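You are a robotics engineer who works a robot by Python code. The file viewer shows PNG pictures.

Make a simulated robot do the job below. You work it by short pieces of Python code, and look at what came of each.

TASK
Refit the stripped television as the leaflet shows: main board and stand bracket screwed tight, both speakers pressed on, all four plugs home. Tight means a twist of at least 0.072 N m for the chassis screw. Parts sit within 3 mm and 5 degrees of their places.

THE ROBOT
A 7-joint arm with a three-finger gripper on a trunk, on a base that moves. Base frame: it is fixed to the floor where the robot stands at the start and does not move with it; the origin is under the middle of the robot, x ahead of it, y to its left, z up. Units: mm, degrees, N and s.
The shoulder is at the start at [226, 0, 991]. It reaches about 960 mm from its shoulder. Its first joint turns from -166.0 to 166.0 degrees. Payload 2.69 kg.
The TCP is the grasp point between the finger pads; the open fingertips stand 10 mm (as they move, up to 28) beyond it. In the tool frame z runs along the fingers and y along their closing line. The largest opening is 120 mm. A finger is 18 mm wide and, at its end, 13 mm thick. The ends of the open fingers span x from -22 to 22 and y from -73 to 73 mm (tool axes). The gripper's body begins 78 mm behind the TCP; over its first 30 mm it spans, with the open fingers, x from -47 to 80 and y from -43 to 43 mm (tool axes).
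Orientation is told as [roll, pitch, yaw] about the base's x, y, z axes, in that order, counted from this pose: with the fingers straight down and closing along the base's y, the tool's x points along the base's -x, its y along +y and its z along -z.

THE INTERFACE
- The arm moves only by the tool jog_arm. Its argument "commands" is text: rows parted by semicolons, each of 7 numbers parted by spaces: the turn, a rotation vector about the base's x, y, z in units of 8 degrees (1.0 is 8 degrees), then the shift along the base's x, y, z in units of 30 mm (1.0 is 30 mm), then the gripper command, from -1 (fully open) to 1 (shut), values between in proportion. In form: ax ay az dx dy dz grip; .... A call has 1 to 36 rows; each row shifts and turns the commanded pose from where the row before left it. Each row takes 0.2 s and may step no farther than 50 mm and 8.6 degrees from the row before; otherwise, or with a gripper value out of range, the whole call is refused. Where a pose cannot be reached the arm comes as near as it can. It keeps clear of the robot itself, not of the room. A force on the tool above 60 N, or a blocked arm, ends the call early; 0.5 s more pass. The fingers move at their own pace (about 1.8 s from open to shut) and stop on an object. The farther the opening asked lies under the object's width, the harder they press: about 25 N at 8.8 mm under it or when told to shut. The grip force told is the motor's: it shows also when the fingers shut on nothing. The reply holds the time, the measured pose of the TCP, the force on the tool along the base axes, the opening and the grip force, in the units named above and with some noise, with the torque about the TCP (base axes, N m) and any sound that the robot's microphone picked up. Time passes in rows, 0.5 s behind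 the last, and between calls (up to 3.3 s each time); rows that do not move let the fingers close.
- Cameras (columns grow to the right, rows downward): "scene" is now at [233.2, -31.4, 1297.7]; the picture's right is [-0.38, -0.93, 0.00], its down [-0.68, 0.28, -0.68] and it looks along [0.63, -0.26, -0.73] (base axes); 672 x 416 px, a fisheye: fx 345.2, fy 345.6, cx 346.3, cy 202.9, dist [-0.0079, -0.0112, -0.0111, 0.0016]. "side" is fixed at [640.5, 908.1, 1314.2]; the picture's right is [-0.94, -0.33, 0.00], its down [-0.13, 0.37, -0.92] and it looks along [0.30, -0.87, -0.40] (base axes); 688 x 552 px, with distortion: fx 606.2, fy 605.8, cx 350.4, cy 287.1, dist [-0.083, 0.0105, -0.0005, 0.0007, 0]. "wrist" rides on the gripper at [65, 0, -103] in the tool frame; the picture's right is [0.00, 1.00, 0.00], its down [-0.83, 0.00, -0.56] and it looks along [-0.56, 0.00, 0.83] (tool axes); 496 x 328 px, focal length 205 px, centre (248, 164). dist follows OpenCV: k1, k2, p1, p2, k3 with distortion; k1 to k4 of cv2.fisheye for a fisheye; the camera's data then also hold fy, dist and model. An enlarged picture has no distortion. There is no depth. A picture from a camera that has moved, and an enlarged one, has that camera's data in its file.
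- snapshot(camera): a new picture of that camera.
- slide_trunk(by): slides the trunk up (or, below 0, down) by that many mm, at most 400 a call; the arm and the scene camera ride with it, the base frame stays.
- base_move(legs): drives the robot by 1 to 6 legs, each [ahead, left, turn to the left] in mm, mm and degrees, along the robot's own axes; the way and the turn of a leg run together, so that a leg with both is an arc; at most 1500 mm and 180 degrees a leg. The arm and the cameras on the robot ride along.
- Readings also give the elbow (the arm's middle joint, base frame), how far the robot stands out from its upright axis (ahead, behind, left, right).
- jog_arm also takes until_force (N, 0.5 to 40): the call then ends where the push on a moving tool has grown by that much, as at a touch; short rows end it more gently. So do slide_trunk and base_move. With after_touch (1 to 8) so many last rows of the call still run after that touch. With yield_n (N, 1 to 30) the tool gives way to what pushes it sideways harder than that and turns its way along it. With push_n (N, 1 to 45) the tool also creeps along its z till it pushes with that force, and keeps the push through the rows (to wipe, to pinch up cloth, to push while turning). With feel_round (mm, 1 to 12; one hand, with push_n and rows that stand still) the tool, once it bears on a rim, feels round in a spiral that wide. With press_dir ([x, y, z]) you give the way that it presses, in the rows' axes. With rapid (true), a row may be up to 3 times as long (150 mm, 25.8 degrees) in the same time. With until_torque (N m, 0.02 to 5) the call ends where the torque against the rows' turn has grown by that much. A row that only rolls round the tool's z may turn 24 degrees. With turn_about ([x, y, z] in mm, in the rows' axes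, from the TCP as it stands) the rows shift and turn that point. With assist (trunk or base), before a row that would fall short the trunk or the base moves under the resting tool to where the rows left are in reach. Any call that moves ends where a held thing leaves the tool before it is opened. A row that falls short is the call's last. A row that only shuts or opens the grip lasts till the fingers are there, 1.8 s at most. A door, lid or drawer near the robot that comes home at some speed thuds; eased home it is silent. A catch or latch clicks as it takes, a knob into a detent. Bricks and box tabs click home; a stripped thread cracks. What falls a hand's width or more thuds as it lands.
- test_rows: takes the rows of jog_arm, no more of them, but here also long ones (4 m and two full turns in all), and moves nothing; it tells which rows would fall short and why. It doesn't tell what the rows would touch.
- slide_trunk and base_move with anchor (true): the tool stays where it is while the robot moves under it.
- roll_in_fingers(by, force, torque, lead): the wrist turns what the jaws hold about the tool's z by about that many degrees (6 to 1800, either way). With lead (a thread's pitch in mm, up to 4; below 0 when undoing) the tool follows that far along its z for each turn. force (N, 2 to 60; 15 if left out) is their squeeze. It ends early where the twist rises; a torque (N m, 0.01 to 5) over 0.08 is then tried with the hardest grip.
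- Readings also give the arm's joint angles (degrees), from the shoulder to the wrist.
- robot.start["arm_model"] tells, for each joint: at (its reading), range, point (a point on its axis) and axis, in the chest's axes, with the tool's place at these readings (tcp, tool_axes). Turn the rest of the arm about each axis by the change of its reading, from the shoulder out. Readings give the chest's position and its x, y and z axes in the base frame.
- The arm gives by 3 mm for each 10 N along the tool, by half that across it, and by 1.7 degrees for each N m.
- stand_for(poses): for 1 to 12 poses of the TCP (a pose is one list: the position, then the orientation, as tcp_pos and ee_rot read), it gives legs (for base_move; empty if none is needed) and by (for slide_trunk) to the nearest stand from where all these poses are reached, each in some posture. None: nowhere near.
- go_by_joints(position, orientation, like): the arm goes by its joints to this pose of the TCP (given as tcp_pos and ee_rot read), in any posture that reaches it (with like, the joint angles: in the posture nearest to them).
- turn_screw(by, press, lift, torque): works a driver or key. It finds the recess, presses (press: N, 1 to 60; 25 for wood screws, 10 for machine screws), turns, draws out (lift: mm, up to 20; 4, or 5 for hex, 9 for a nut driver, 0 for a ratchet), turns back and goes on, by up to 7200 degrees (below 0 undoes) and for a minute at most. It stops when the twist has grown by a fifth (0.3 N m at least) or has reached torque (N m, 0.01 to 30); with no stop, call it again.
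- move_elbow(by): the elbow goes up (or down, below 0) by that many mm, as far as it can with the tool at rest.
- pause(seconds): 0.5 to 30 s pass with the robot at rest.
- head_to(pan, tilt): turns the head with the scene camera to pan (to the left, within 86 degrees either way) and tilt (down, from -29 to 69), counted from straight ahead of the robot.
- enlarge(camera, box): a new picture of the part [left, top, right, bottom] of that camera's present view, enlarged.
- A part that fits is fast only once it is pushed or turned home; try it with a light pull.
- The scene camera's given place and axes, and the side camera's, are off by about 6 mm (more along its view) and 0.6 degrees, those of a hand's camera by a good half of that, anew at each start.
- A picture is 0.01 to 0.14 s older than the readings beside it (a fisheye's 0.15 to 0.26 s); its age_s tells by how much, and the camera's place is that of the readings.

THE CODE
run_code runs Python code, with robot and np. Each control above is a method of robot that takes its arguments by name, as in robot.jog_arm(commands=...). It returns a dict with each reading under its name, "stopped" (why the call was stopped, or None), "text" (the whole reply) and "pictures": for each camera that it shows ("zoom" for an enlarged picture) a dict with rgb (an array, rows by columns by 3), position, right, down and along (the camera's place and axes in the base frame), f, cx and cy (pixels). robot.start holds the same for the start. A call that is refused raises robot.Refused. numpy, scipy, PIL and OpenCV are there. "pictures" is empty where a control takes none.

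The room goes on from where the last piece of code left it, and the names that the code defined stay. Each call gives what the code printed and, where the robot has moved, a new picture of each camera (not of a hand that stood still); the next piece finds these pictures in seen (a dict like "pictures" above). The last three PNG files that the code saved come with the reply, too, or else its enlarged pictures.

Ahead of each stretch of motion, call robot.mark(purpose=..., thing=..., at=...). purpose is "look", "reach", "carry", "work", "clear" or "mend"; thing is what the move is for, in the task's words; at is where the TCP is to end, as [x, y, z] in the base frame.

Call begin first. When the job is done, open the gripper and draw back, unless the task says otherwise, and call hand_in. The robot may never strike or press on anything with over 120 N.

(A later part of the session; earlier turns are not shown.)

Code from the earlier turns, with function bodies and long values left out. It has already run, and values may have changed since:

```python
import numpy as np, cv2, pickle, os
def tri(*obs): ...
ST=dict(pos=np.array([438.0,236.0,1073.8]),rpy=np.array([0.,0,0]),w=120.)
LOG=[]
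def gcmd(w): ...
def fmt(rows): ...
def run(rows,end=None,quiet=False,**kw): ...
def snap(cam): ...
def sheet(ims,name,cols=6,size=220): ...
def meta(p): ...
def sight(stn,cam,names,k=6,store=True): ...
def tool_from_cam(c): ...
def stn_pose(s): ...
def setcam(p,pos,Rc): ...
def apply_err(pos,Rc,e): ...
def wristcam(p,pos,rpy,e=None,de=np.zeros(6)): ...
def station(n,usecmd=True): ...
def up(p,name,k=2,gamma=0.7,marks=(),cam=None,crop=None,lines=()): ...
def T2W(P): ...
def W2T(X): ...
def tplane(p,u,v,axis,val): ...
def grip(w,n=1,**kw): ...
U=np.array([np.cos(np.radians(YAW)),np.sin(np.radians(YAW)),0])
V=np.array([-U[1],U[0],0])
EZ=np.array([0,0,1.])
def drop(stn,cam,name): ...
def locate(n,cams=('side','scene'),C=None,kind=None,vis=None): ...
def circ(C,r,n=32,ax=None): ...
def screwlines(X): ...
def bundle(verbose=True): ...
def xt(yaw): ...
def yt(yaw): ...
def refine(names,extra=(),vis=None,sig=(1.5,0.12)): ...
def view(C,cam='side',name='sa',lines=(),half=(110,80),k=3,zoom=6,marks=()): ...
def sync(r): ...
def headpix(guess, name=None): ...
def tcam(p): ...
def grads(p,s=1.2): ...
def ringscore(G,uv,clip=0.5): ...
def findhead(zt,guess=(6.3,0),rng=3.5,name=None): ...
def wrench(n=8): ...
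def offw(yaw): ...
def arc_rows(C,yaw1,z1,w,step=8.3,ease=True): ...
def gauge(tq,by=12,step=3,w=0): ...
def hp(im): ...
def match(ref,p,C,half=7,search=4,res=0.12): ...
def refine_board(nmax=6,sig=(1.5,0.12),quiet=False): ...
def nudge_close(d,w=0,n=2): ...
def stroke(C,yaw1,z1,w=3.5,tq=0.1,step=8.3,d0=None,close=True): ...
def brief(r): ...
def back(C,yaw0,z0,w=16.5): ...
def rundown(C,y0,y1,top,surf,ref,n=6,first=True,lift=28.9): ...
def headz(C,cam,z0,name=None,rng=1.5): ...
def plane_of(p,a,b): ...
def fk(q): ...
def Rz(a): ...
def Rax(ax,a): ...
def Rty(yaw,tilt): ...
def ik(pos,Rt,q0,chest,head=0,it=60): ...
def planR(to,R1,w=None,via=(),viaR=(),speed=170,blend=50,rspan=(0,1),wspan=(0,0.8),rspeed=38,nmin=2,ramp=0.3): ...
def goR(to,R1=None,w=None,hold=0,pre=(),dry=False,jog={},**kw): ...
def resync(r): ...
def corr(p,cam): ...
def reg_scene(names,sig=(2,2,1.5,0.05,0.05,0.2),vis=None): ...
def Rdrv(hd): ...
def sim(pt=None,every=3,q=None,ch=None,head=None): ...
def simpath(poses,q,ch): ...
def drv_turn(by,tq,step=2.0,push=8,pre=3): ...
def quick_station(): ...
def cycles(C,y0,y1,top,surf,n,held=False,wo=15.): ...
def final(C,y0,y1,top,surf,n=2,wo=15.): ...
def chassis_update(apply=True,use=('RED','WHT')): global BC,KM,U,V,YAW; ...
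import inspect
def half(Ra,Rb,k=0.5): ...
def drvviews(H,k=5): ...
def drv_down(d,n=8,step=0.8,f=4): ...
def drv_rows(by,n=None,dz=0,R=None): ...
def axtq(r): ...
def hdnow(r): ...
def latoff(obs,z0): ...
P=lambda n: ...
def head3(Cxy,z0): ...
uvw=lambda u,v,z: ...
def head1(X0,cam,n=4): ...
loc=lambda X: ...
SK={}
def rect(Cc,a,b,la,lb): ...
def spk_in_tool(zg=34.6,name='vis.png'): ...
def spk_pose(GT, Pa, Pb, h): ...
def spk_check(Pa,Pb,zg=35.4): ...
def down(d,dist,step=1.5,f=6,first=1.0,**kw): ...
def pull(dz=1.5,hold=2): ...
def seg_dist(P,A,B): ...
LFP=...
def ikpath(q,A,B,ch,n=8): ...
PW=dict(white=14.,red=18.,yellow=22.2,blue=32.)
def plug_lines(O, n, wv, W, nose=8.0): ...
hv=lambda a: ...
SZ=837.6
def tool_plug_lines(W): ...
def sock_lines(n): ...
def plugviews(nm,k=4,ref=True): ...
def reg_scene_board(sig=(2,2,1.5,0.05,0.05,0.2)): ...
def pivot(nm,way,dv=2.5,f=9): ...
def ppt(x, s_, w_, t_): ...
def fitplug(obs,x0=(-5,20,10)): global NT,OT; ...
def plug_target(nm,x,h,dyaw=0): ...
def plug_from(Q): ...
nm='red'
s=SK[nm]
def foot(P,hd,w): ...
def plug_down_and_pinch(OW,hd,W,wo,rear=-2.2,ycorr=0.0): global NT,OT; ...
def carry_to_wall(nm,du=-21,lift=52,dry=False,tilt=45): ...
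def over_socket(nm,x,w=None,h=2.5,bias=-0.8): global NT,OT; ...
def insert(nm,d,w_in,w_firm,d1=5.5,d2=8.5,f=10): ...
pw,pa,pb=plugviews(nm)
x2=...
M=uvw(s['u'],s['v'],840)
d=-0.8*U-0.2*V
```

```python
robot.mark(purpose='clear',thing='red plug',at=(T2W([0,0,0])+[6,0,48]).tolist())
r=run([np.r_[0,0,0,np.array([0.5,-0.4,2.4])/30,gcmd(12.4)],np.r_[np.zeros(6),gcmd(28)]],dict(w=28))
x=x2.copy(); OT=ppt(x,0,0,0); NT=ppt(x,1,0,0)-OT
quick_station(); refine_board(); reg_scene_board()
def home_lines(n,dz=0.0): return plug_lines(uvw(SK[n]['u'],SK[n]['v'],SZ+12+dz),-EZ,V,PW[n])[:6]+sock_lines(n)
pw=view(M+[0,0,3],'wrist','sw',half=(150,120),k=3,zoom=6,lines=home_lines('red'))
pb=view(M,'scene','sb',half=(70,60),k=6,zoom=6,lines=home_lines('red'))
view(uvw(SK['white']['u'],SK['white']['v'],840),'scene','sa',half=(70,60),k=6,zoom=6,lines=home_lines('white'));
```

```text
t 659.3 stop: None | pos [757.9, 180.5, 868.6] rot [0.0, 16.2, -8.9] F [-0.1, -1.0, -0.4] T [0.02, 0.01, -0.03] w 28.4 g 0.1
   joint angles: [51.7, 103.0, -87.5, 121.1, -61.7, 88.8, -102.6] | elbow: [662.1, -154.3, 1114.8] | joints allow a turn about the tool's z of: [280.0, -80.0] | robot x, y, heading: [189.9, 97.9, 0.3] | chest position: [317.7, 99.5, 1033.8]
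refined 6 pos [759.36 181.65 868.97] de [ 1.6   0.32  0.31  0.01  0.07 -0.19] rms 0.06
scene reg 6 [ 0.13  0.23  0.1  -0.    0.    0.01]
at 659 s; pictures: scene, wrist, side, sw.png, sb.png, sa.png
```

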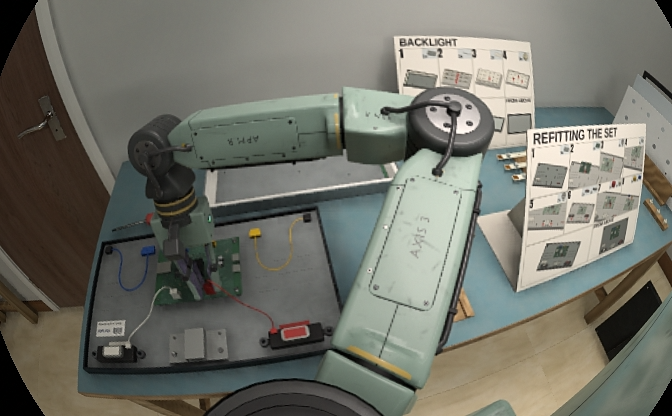

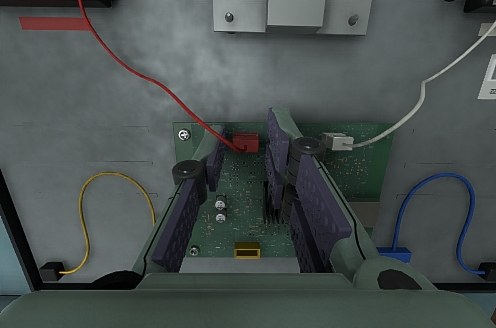

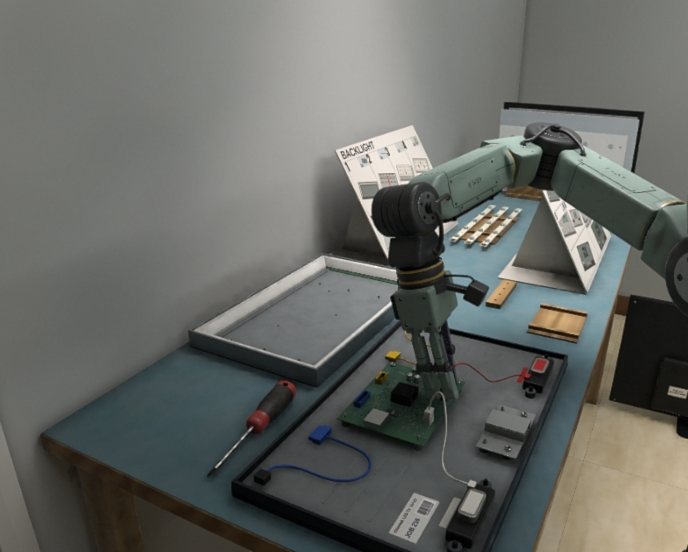

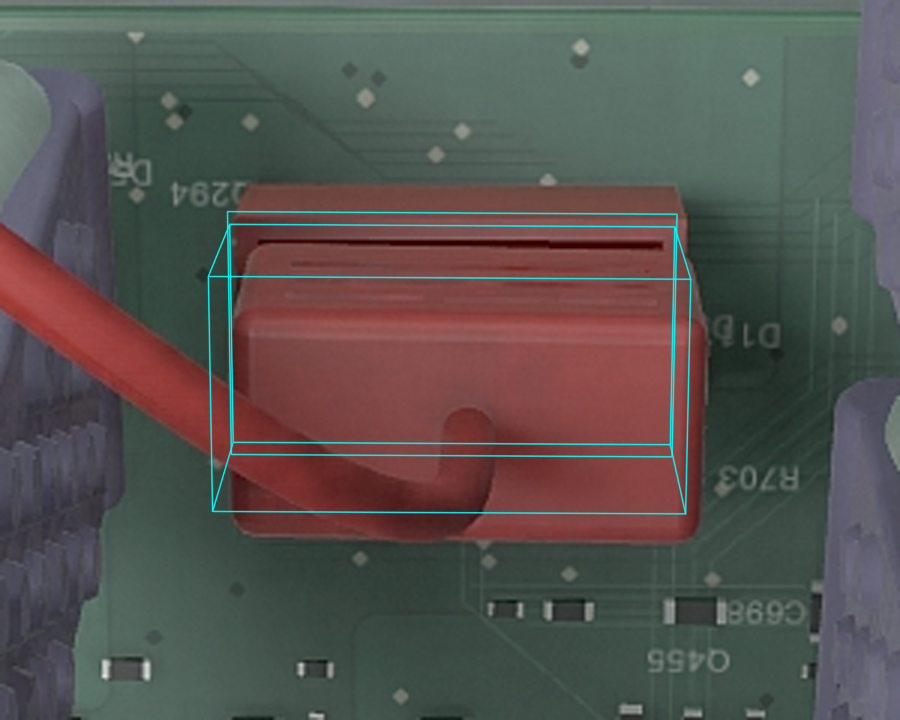

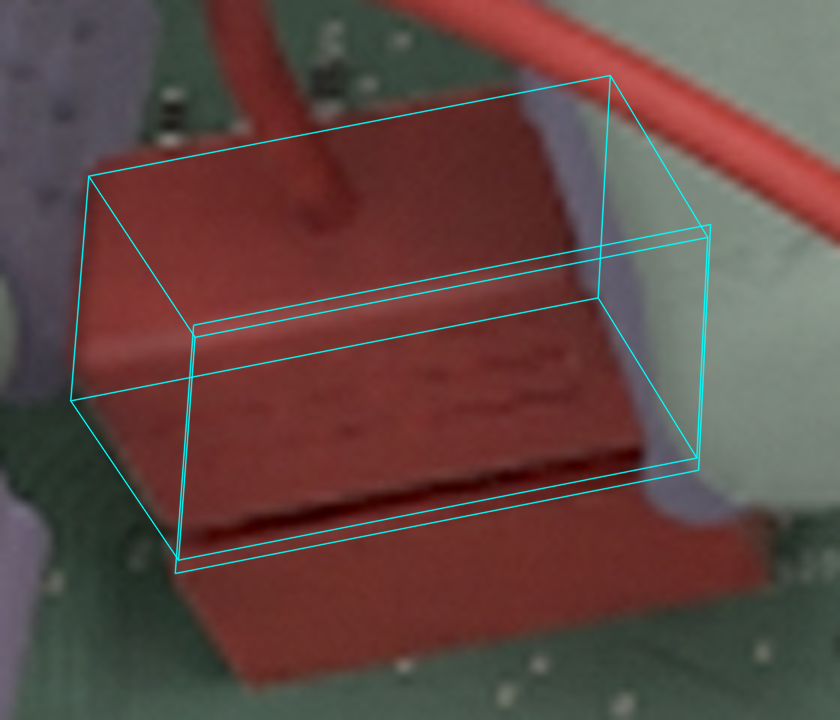

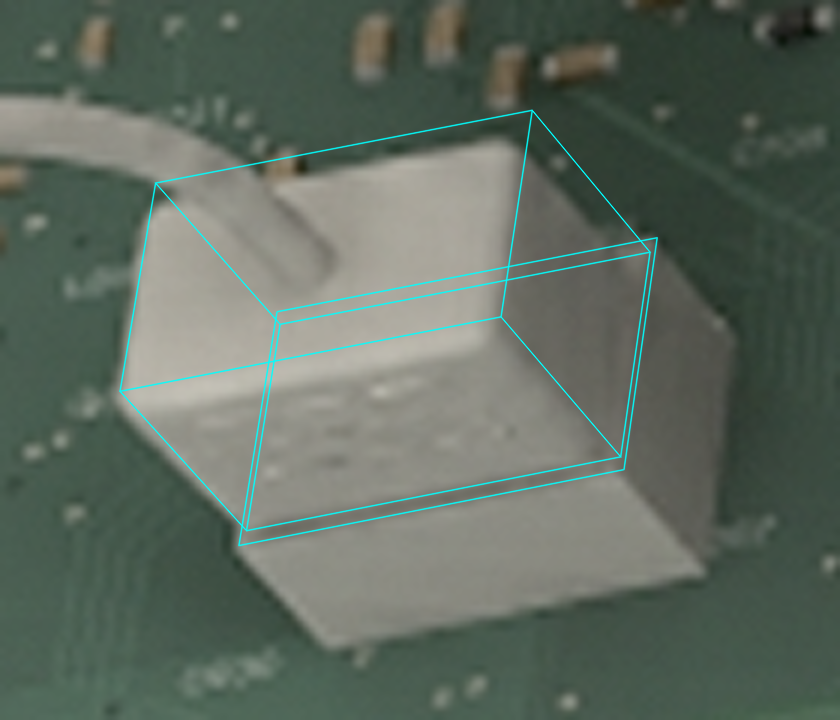

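```python
robot.mark(purpose='work',thing='red plug',at=(T2W([0,0,0])+[0,0,1.3]).tolist())
print(loc(T2W([0,0,25]))-[s['u'],s['v'],0])
d=-0.7*V
r=run([np.r_[0,0,0,d/30,gcmd(22)],np.r_[np.zeros(6),gcmd(12.4)],np.r_[np.zeros(6),gcmd(12.4)]],dict(pos=T2W([0,0,0])+d,w=12.4))
quick_station(); refine_board()
view(M,'scene','sa',half=(70,60),k=6,zoom=6,lines=home_lines('red'))
r=pull(1.3)
quick_station(); refine_board()
view(M,'scene','sb',half=(70,60),k=6,zoom=6,lines=home_lines('red'));
```

```text
[ -1.73   1.13 844.97]
t 660.5 stop: None | pos [757.2, 181.7, 869.3] rot [0.5, 16.2, -9.0] F [0.4, 2.4, -0.2] T [0.06, -0.05, -0.01] w 18.2 g 14.7
   mean force: [0.62, 2.63, 0.16] | joint angles: [52.0, 102.8, -87.5, 121.3, -61.9, 88.5, -102.7] | elbow: [660.3, -155.1, 1113.9] | joints allow a turn about the tool's z of: [280.0, -80.0] | robot x, y, heading: [190.0, 97.8, 0.3] | chest position: [317.8, 99.6, 1033.9]
refined 6 pos [758.9  180.8  867.85] de [ 1.14 -0.6  -1.16 -0.07  0.05 -0.06] rms 0.07
t 661.4 stop: None | pos [757.2, 181.5, 869.5] rot [0.6, 16.1, -9.0] F [1.5, 4.6, -4.9] T [0.11, -0.1, 0.03] w 18.2 g 14.3
   mean force: [0.51, 3.68, -4.36] | joint angles: [52.2, 102.8, -87.4, 121.4, -61.8, 88.5, -102.7] | elbow: [661.4, -154.9, 1115.7] | joints allow a turn about the tool's z of: [280.0, -80.0] | robot x, y, heading: [190.0, 97.8, 0.3] | chest position: [318.1, 99.6, 1033.7]
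refined 6 pos [758.81 180.67 868.04] de [ 1.18 -0.4  -0.56 -0.01  0.08 -0.12] rms 0.06
at 661 s; pictures: scene, wrist, side, sa.png, sb.png
```

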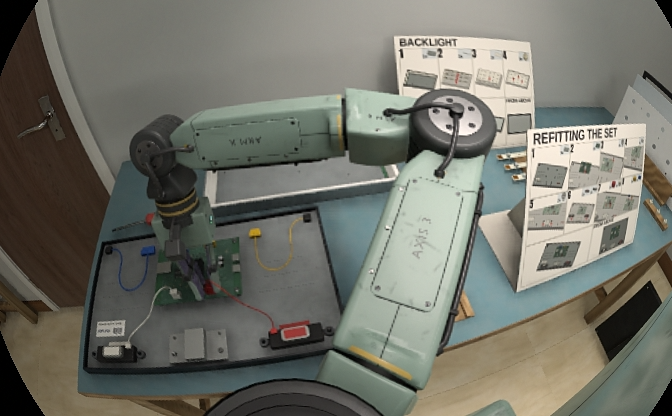

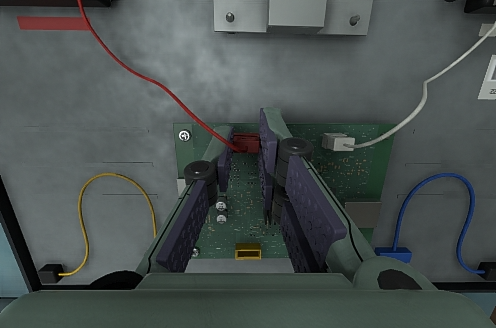

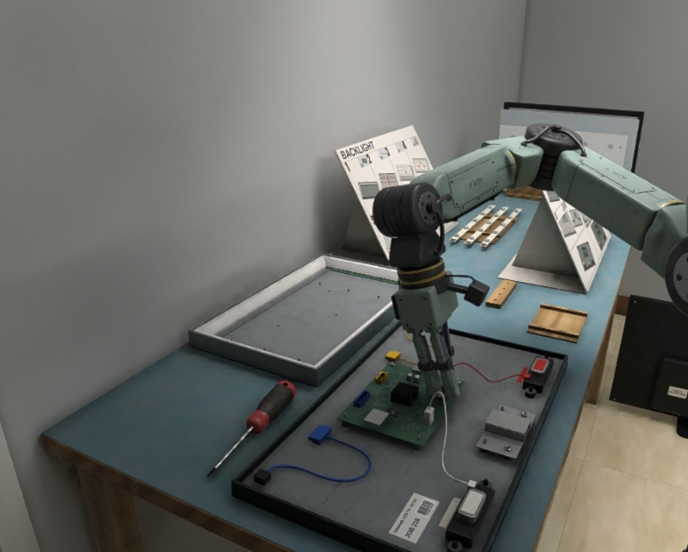

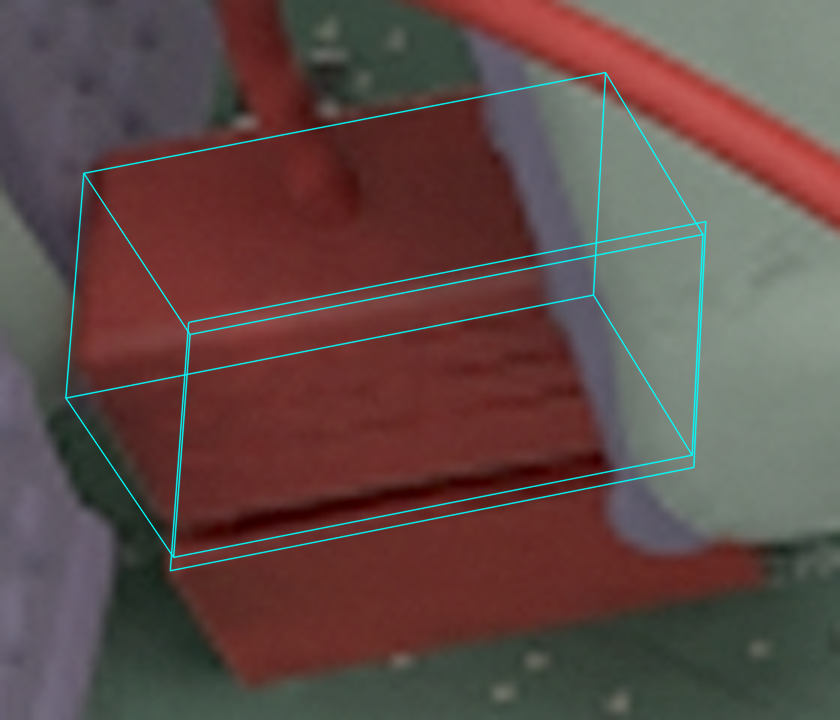

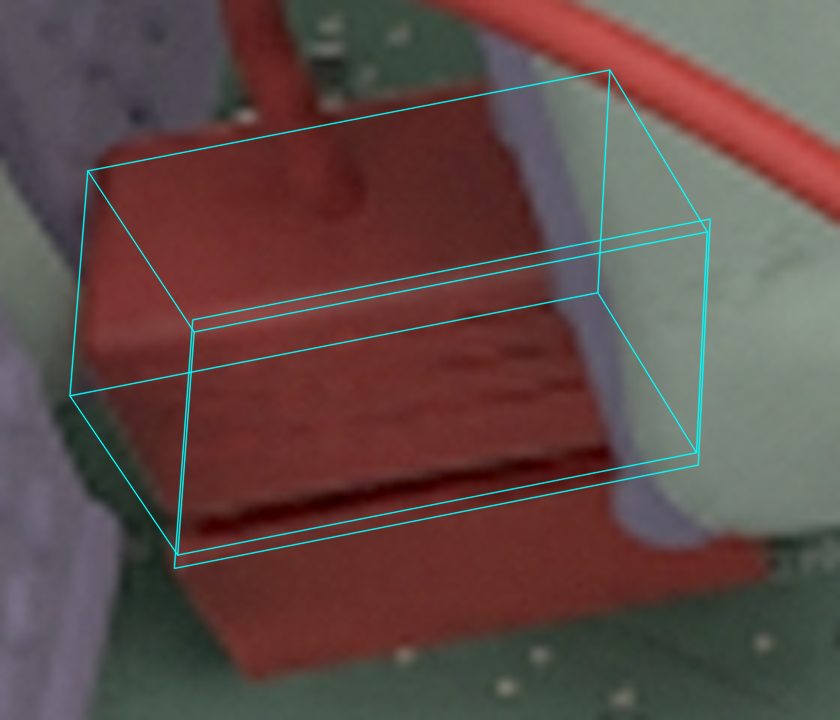

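```python
chassis_update(apply=False,use=())
Xy=uvw(70,-116,820)
pa=view(Xy,'side','sa',half=(110,90),k=4,zoom=6); pb=view(Xy,'scene','sb',half=(110,90),k=4,zoom=6)
```

```text
n 12 turn -0.003 shift at K1 [-0.02 -0.    0.  ] at board [-0.02 -0.01  0.  ] res 0.03
at 661 s; pictures: sa.png, sb.png
```

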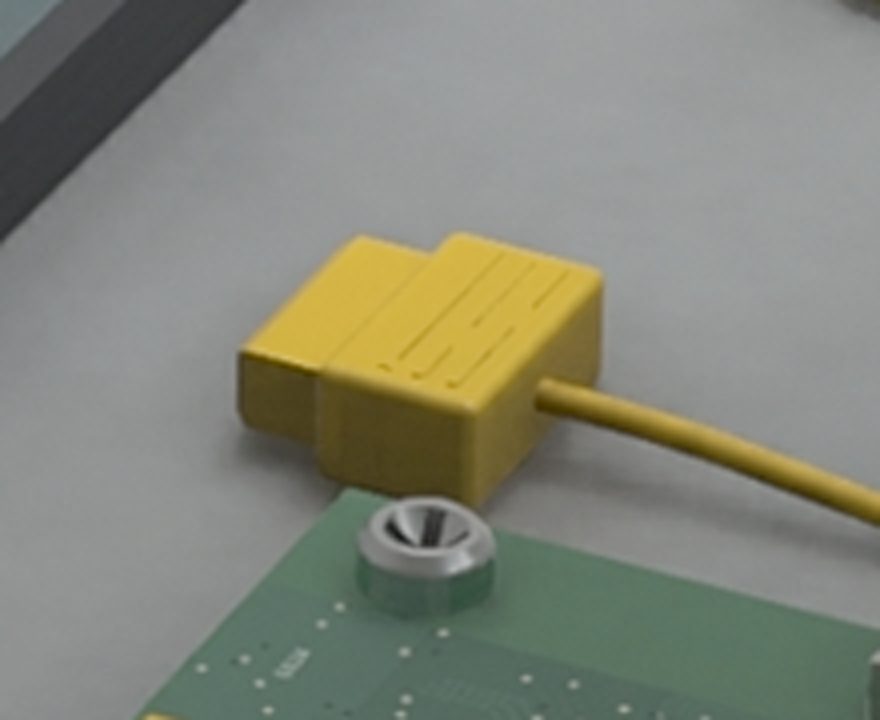

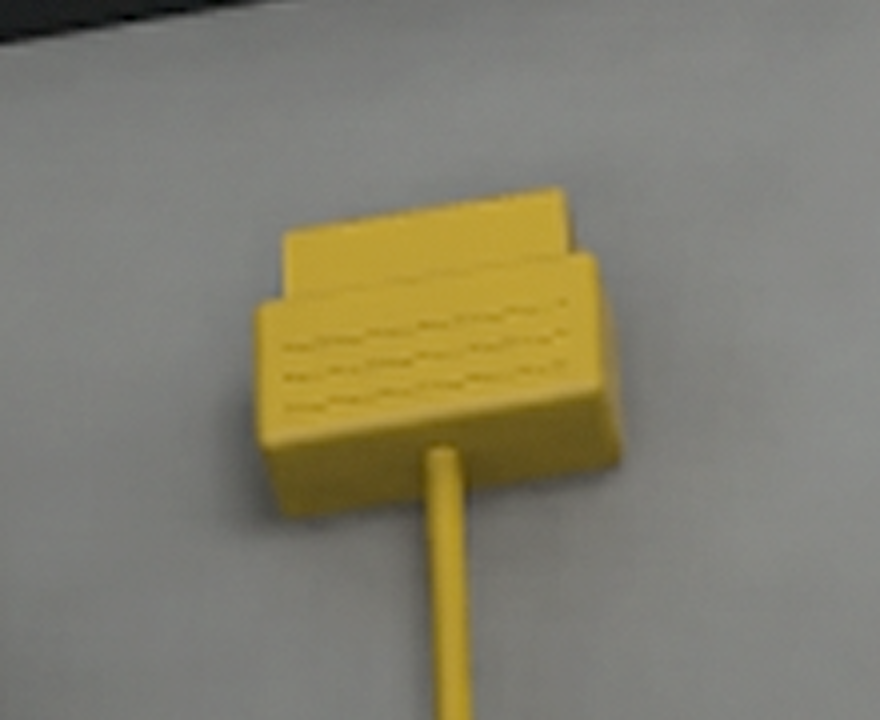

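```python
pts=dict(rl=((474,408),(262,445)),rr=((604,270),(602,388)),fr=((458,231),(596,253)),fl=((317,368),(256,305)))
OW,hd=plug_from({k:tri((pa,*a),(pb,*b))[0] for k,(a,b) in pts.items()})
nm='yellow'; s=SK[nm]; PW['yellow']=22.0
robot.mark(purpose='clear',thing='red plug',at=(ST['pos']+[10,0,45]).tolist())
r=grip(26,1,quiet=True)
PGp=np.r_[(OW-3.0*hv(hd))[:2],844.5]
robot.mark(purpose='reach',thing='yellow plug',at=PGp.tolist())
PHp=PGp+[0,0,14]
ST['pos']=T2W([0,0,0])+[0,-0.5,1.2]; ST['rpy']=np.array([0.2,16.15,-8.95])
kw=dict(via=[ST['pos']+[12,0,42],PHp+[0,0,35]],blend=25,rspan=(0.15,0.85),wspan=(0.3,0.8),speed=150)
r=goR(PHp,Rty(hd,0),29,hold=1,**kw); print('elbow to leaflet',np.linalg.norm(LFP-r['elbow'],axis=1).min())
quick_station(); refine_board(); print(T2W([0,0,0]),PHp,W2T(OW))
L=plug_lines(OW,hv(hd),hv(hd+90),PW[nm])
pw=view(OW+6*hv(hd),'wrist','sw',half=(248,164),k=2,zoom=3.5,lines=L+foot(PGp,hd,29))
reg_scene_board()
pa=view(M,'side','sa',half=(70,70),k=6,zoom=6,lines=home_lines('red'))
pb=view(M,'scene','sb',half=(70,70),k=6,zoom=6,lines=home_lines('red'))
```

```text
hd -9.8 -10.0 O [851.3   78.97 819.8 ] [  62.39 -115.84  819.8 ] W 21.59327722417128 [np.float64(824.0), np.float64(823.9), np.float64(823.9), np.float64(823.8)]
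t 664.6 stop: None | pos [847.5, 80.0, 859.7] rot [0.0, -0.2, -10.1] F [0.5, -0.5, -0.5] T [-0.01, -0.02, 0.04] w 28.9 g 0.1
   joint angles: [62.3, 102.7, -88.1, 117.7, -78.0, 85.7, -114.8] | elbow: [615.4, -193.9, 1115.4] | joints allow a turn about the tool's z of: [290.0, -50.0] | robot x, y, heading: [190.0, 97.8, 0.3] | chest position: [317.8, 99.4, 1033.7]
elbow to leaflet 191.64532344933443
refined 4 pos [848.23  81.05 858.58] de [ 0.51  0.91 -0.67  0.08 -0.02  0.04] rms 0.08
[848.23  81.05 858.58] [848.34  79.49 858.5 ] [-3.28 -1.58 38.79]
scene reg 10 [-0.25  0.04  0.44  0.01 -0.01  0.02]
at 665 s; pictures: scene, wrist, side, sw.png, sa.png, sb.png
```

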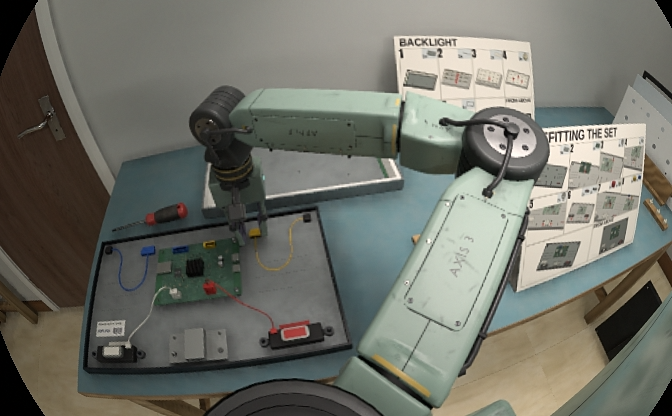

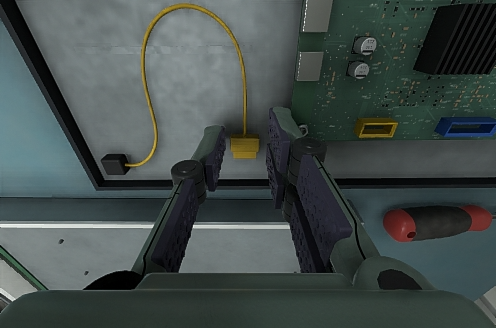

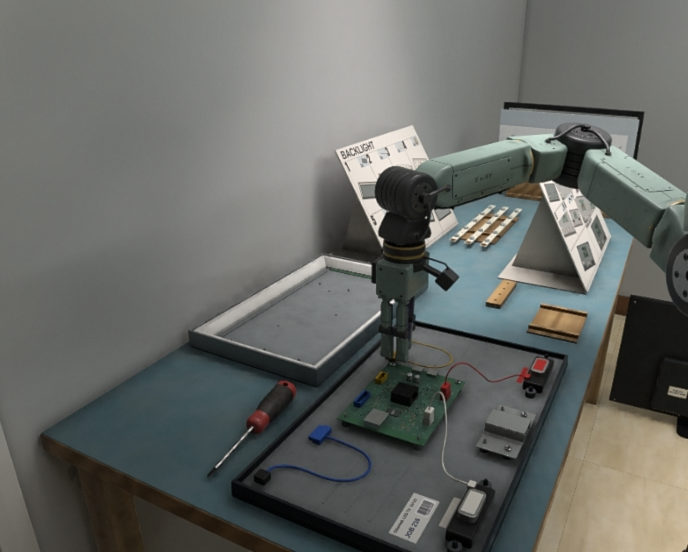

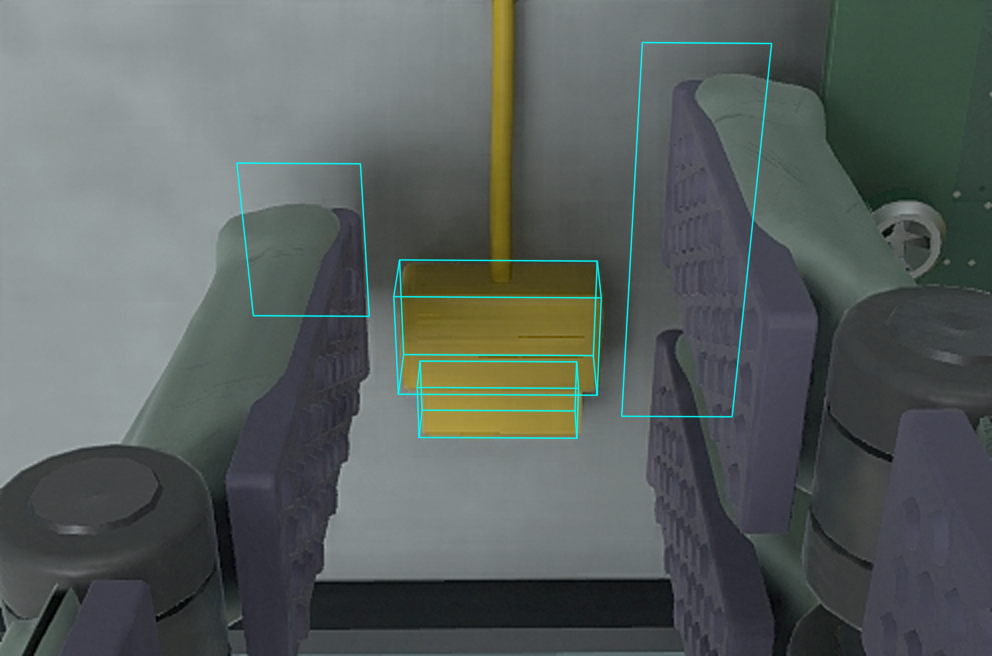

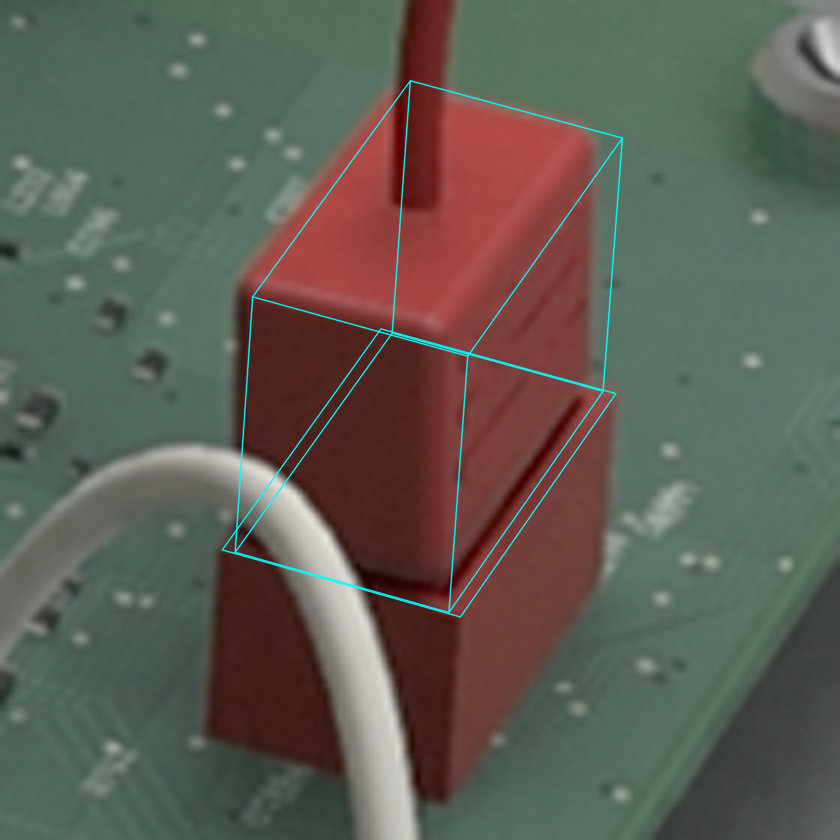

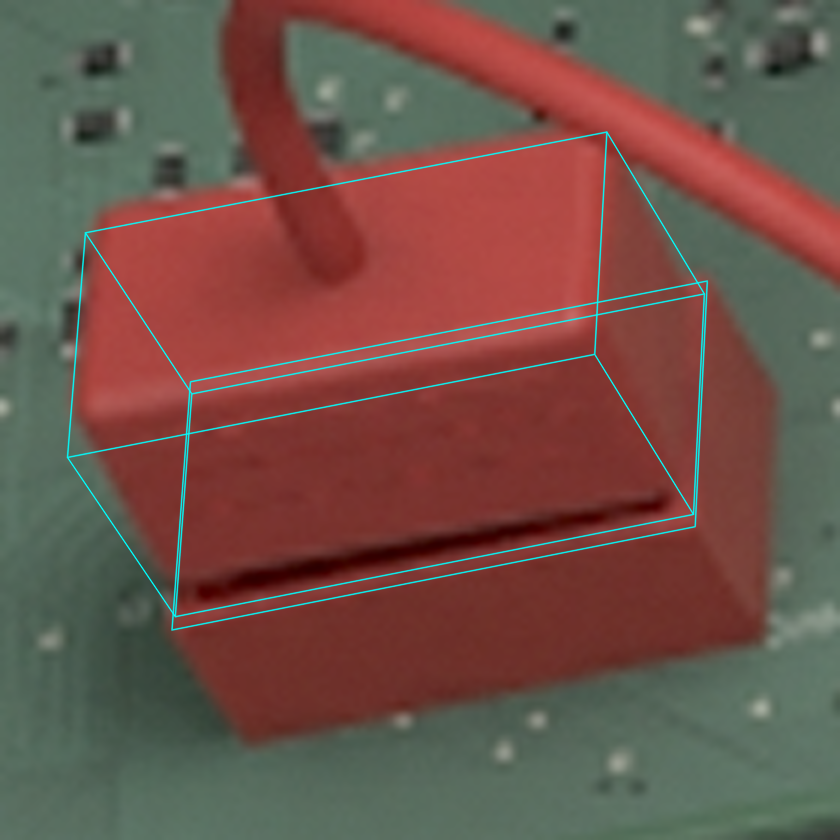

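```python
src=inspect.getsource(plug_down_and_pinch).replace('24.3','24.55'); exec(src)
pw=plug_down_and_pinch(OW,hd,PW[nm],29,rear=-3.1,ycorr=0.3)
carry_to_wall(nm,du=-22,lift=46,dry=True)
```

```text
t 665.6 stop: None | pos [848.2, 80.8, 845.8] rot [0.1, -0.1, -10.1] F [0.4, 0.2, -0.2] T [0.05, 0.02, -0.02] w 28.9 g 0.1
   joint angles: [62.1, 101.7, -89.8, 117.8, -79.7, 84.6, -114.7] | elbow: [612.8, -194.5, 1108.6] | joints allow a turn about the tool's z of: [290.0, -50.0] | robot x, y, heading: [190.0, 97.8, 0.3] | chest position: [317.8, 99.4, 1033.7]
refined 2 pos [848.98  80.12 844.44] de [ 0.75 -0.06 -0.72  0.03  0.01 -0.08] rms 0.04
plug in tool [-2.45 -0.78 24.64]
t 666.4 stop: None | pos [848.2, 78.3, 844.8] rot [0.1, -0.1, -10.1] F [0.1, -0.2, 0.1] T [-0.03, -0.01, -0.02] w 21.8 g 5.6
   mean force: [0.05, 0.37, -0.03] | joint angles: [62.4, 101.6, -89.8, 117.9, -79.7, 84.6, -114.9] | elbow: [610.9, -197.5, 1105.2] | joints allow a turn about the tool's z of: [290.0, -50.0] | robot x, y, heading: [190.0, 97.8, 0.3] | chest position: [317.8, 99.4, 1033.7]
refined 3 pos [848.59  78.89 843.96] de [ 0.02  0.21 -0.14  0.05 -0.01 -0.01] rms 0.04
plug in tool [-2.6   0.48 24.17]
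[  82. -100.  816.] [  82. -117.  817.] [ 38. -99. 816.]
[  82. -100.  818.] [  82. -117.  819.] [ 38. -99. 818.]
[  82. -100.  826.] [  82. -117.  827.] [ 38. -99. 826.]
[  81. -100.  838.] [  81. -117.  839.] [ 37. -99. 840.]
[ 76. -95. 851.] [  76. -112.  852.] [ 33. -94. 858.]
[ 69. -81. 857.] [ 69. -98. 858.] [ 27. -81. 869.]
[ 62. -65. 856.] [ 62. -82. 857.] [ 21. -65. 873.]
[ 54. -49. 855.] [ 54. -66. 856.] [ 16. -49. 877.]
[ 46. -33. 855.] [ 47. -50. 856.] [ 11. -33. 882.]
[ 39. -18. 852.] [ 39. -35. 853.] [  7. -18. 883.]
[ 36.  -9. 843.] [ 37. -26. 843.] [  5.  -9. 874.]
[ 36.  -9. 835.] [ 37. -26. 836.] [  5.  -9. 866.]
[ 36.  -9. 833.] [ 37. -26. 834.] [  5.  -9. 864.]
0 q [  62.  102.  -90.  118.  -80.   85. -115.] e 0.0 el [ 614. -196. 1106.] wr [ 848.   79. 1079.] tcp [849.  79. 844.] 
4 q [  59.  104.  -88.  109.  -68.   92. -119.] e 0.0 el [ 631. -179. 1119.] wr [ 886.   77. 1114.] tcp [848.  84. 882.] 
8 q [  41.  101.  -95.   87.  -48.  107. -122.] e 0.0 el [ 708. -106. 1099.] wr [ 986.  123. 1077.] tcp [845. 146. 890.] 
12 q [  36.   98.  -99.   81.  -44.  109. -122.] e 0.0 el [ 729.  -80. 1076.] wr [1008.  145. 1035.] tcp [844. 172. 869.] 
12 every row is in reach
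at 666 s; pictures: scene, wrist, side, sw.png
```

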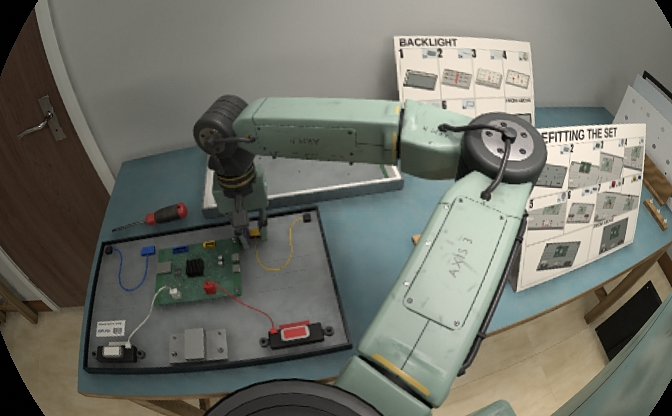

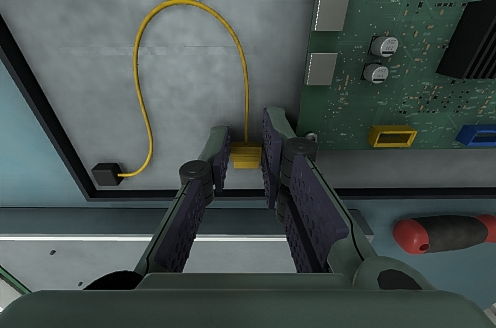

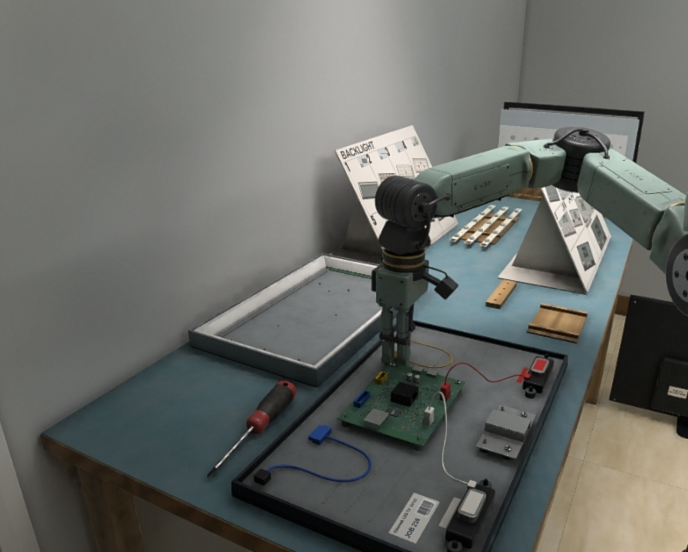

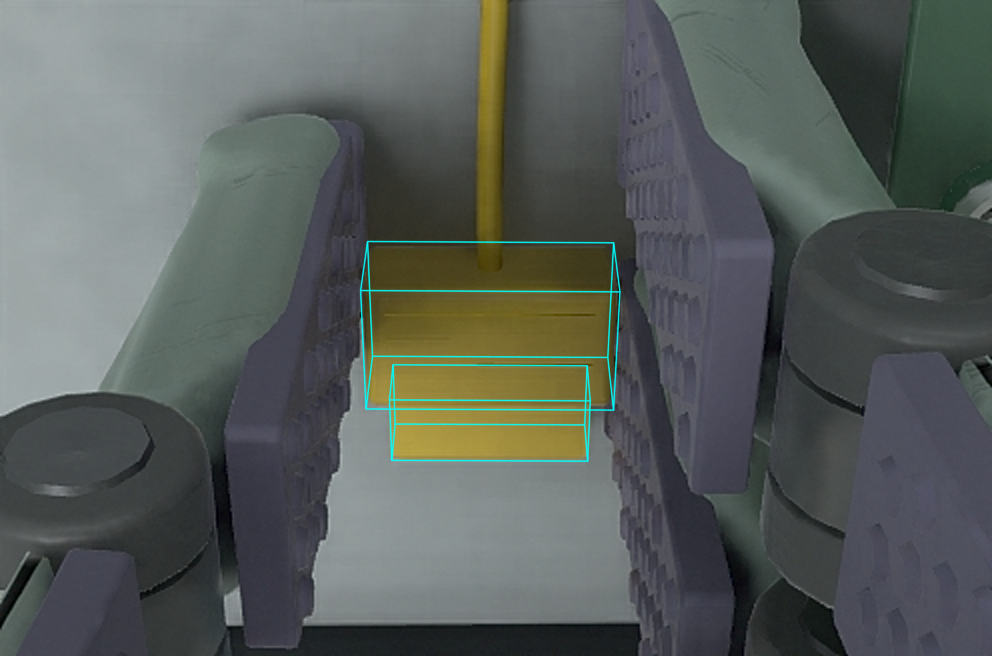

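```python
r=carry_to_wall('yellow',du=-22,lift=46)
pw,pa,pb=plugviews('yellow')
```

```text
t 669.1 stop: None | pos [841.8, 170.2, 868.8] rot [0.0, 44.9, -9.1] F [-0.2, -0.9, -1.2] T [-0.04, 0.03, 0.02] w 21.8 g 5.7
   joint angles: [35.3, 102.2, -104.2, 82.2, -39.9, 105.6, -125.9] | elbow: [728.3, -75.5, 1103.3] | joints allow a turn about the tool's z of: [320.0, -50.0] | robot x, y, heading: [190.0, 97.8, 0.3] | chest position: [317.7, 99.4, 1033.8]
refined 4 pos [842.59 170.15 868.07] de [ 0.52 -0.17  0.01 -0.01  0.02  0.03] rms 0.03
P [-22.97   0.8  846.48] tip [-11.97   0.85  -2.6 ]
at 669 s; pictures: scene, wrist, side, sw.png, sa.png, sb.png
```

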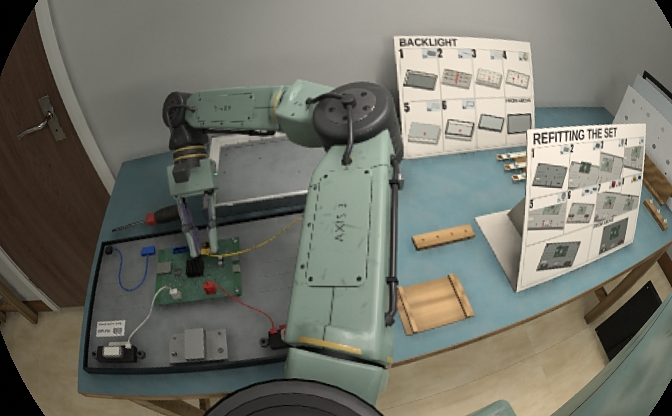

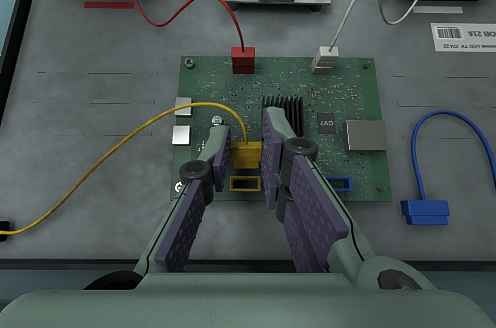

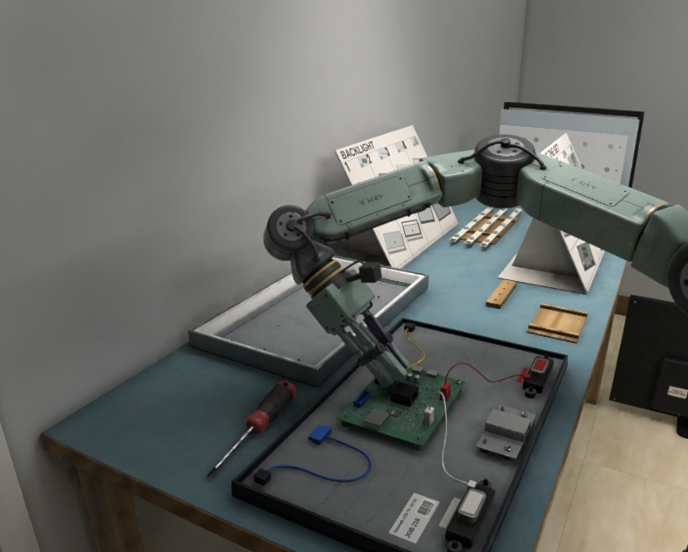

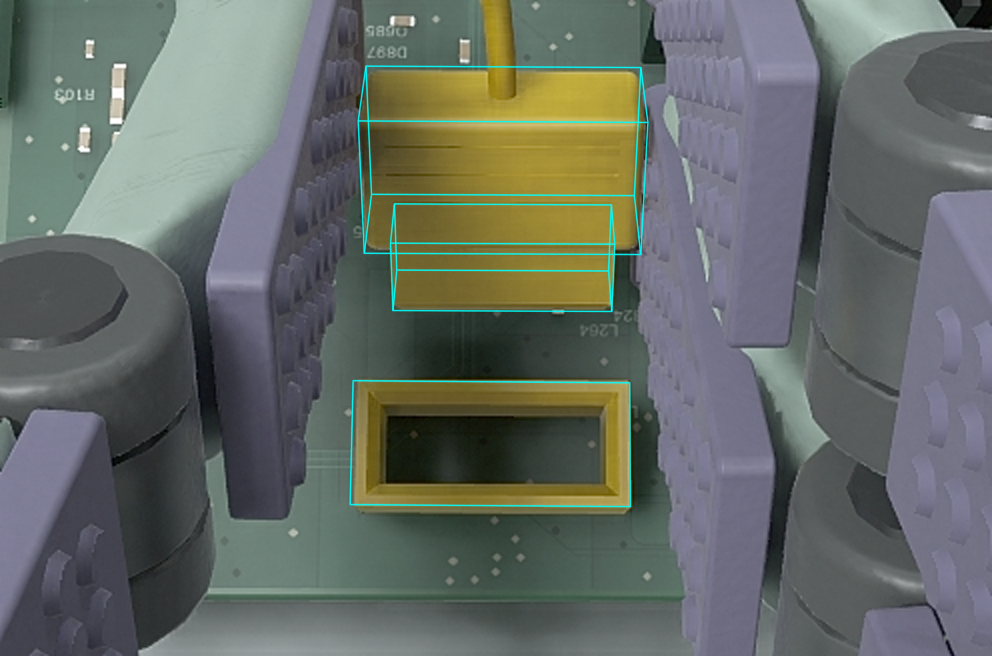

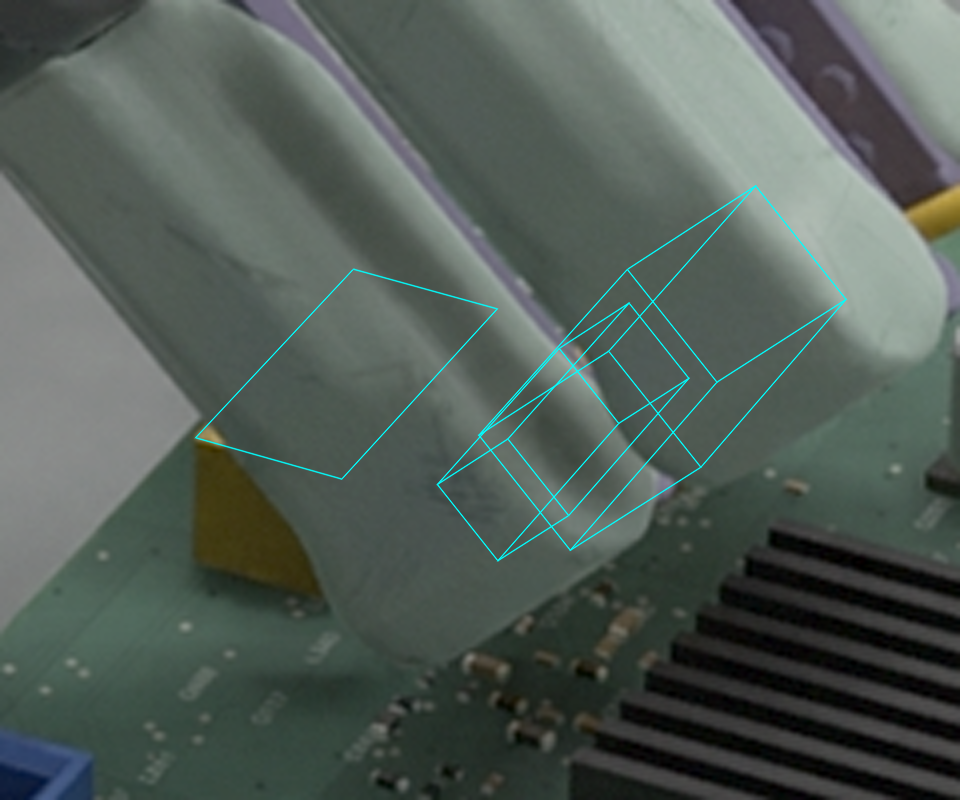

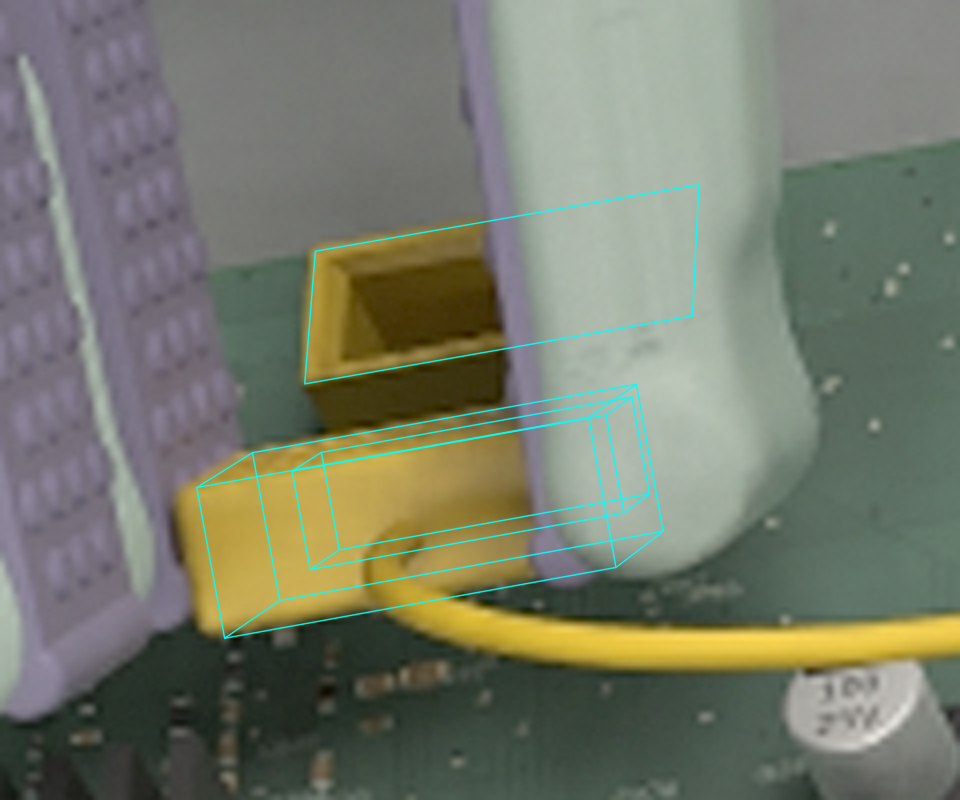

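```python
ST['rpy']=np.array(LOG[-1]['ee_rot'],float)
WAYY=[(-18.5,844.8,45),(-15.5,844.7,45),(-12.5,845.6,44),(-10.5,846.4,40),(-9.2,847,34),(-8.3,847.3,27),(-7.6,847.3,20),(-7.0,847.4,13)]
r=pivot('yellow',WAYY)
pw,pa,pb=plugviews('yellow')
```

```text
t 671.2 stop: None | pos [845.1, 172.4, 872.5] rot [0.0, 13.3, -8.8] F [-1.3, -0.7, 0.5] T [0.04, 0.11, 0.04] w 21.8 g 6.2
   joint angles: [46.0, 109.4, -94.6, 106.1, -60.2, 85.9, -114.7] | elbow: [680.3, -121.4, 1151.4] | joints allow a turn about the tool's z of: [290.0, -60.0] | robot x, y, heading: [190.0, 97.8, 0.3] | chest position: [317.7, 99.4, 1033.4]
refined 2 pos [846.58 172.54 871.71] de [ 1.09  0.69 -0.77 -0.01 -0.01  0.  ] rms 0.01
P [ -6.29   3.83 847.01] tip [9.1  3.95 5.4 ]
at 671 s; pictures: scene, wrist, side, sw.png, sa.png, sb.png
```

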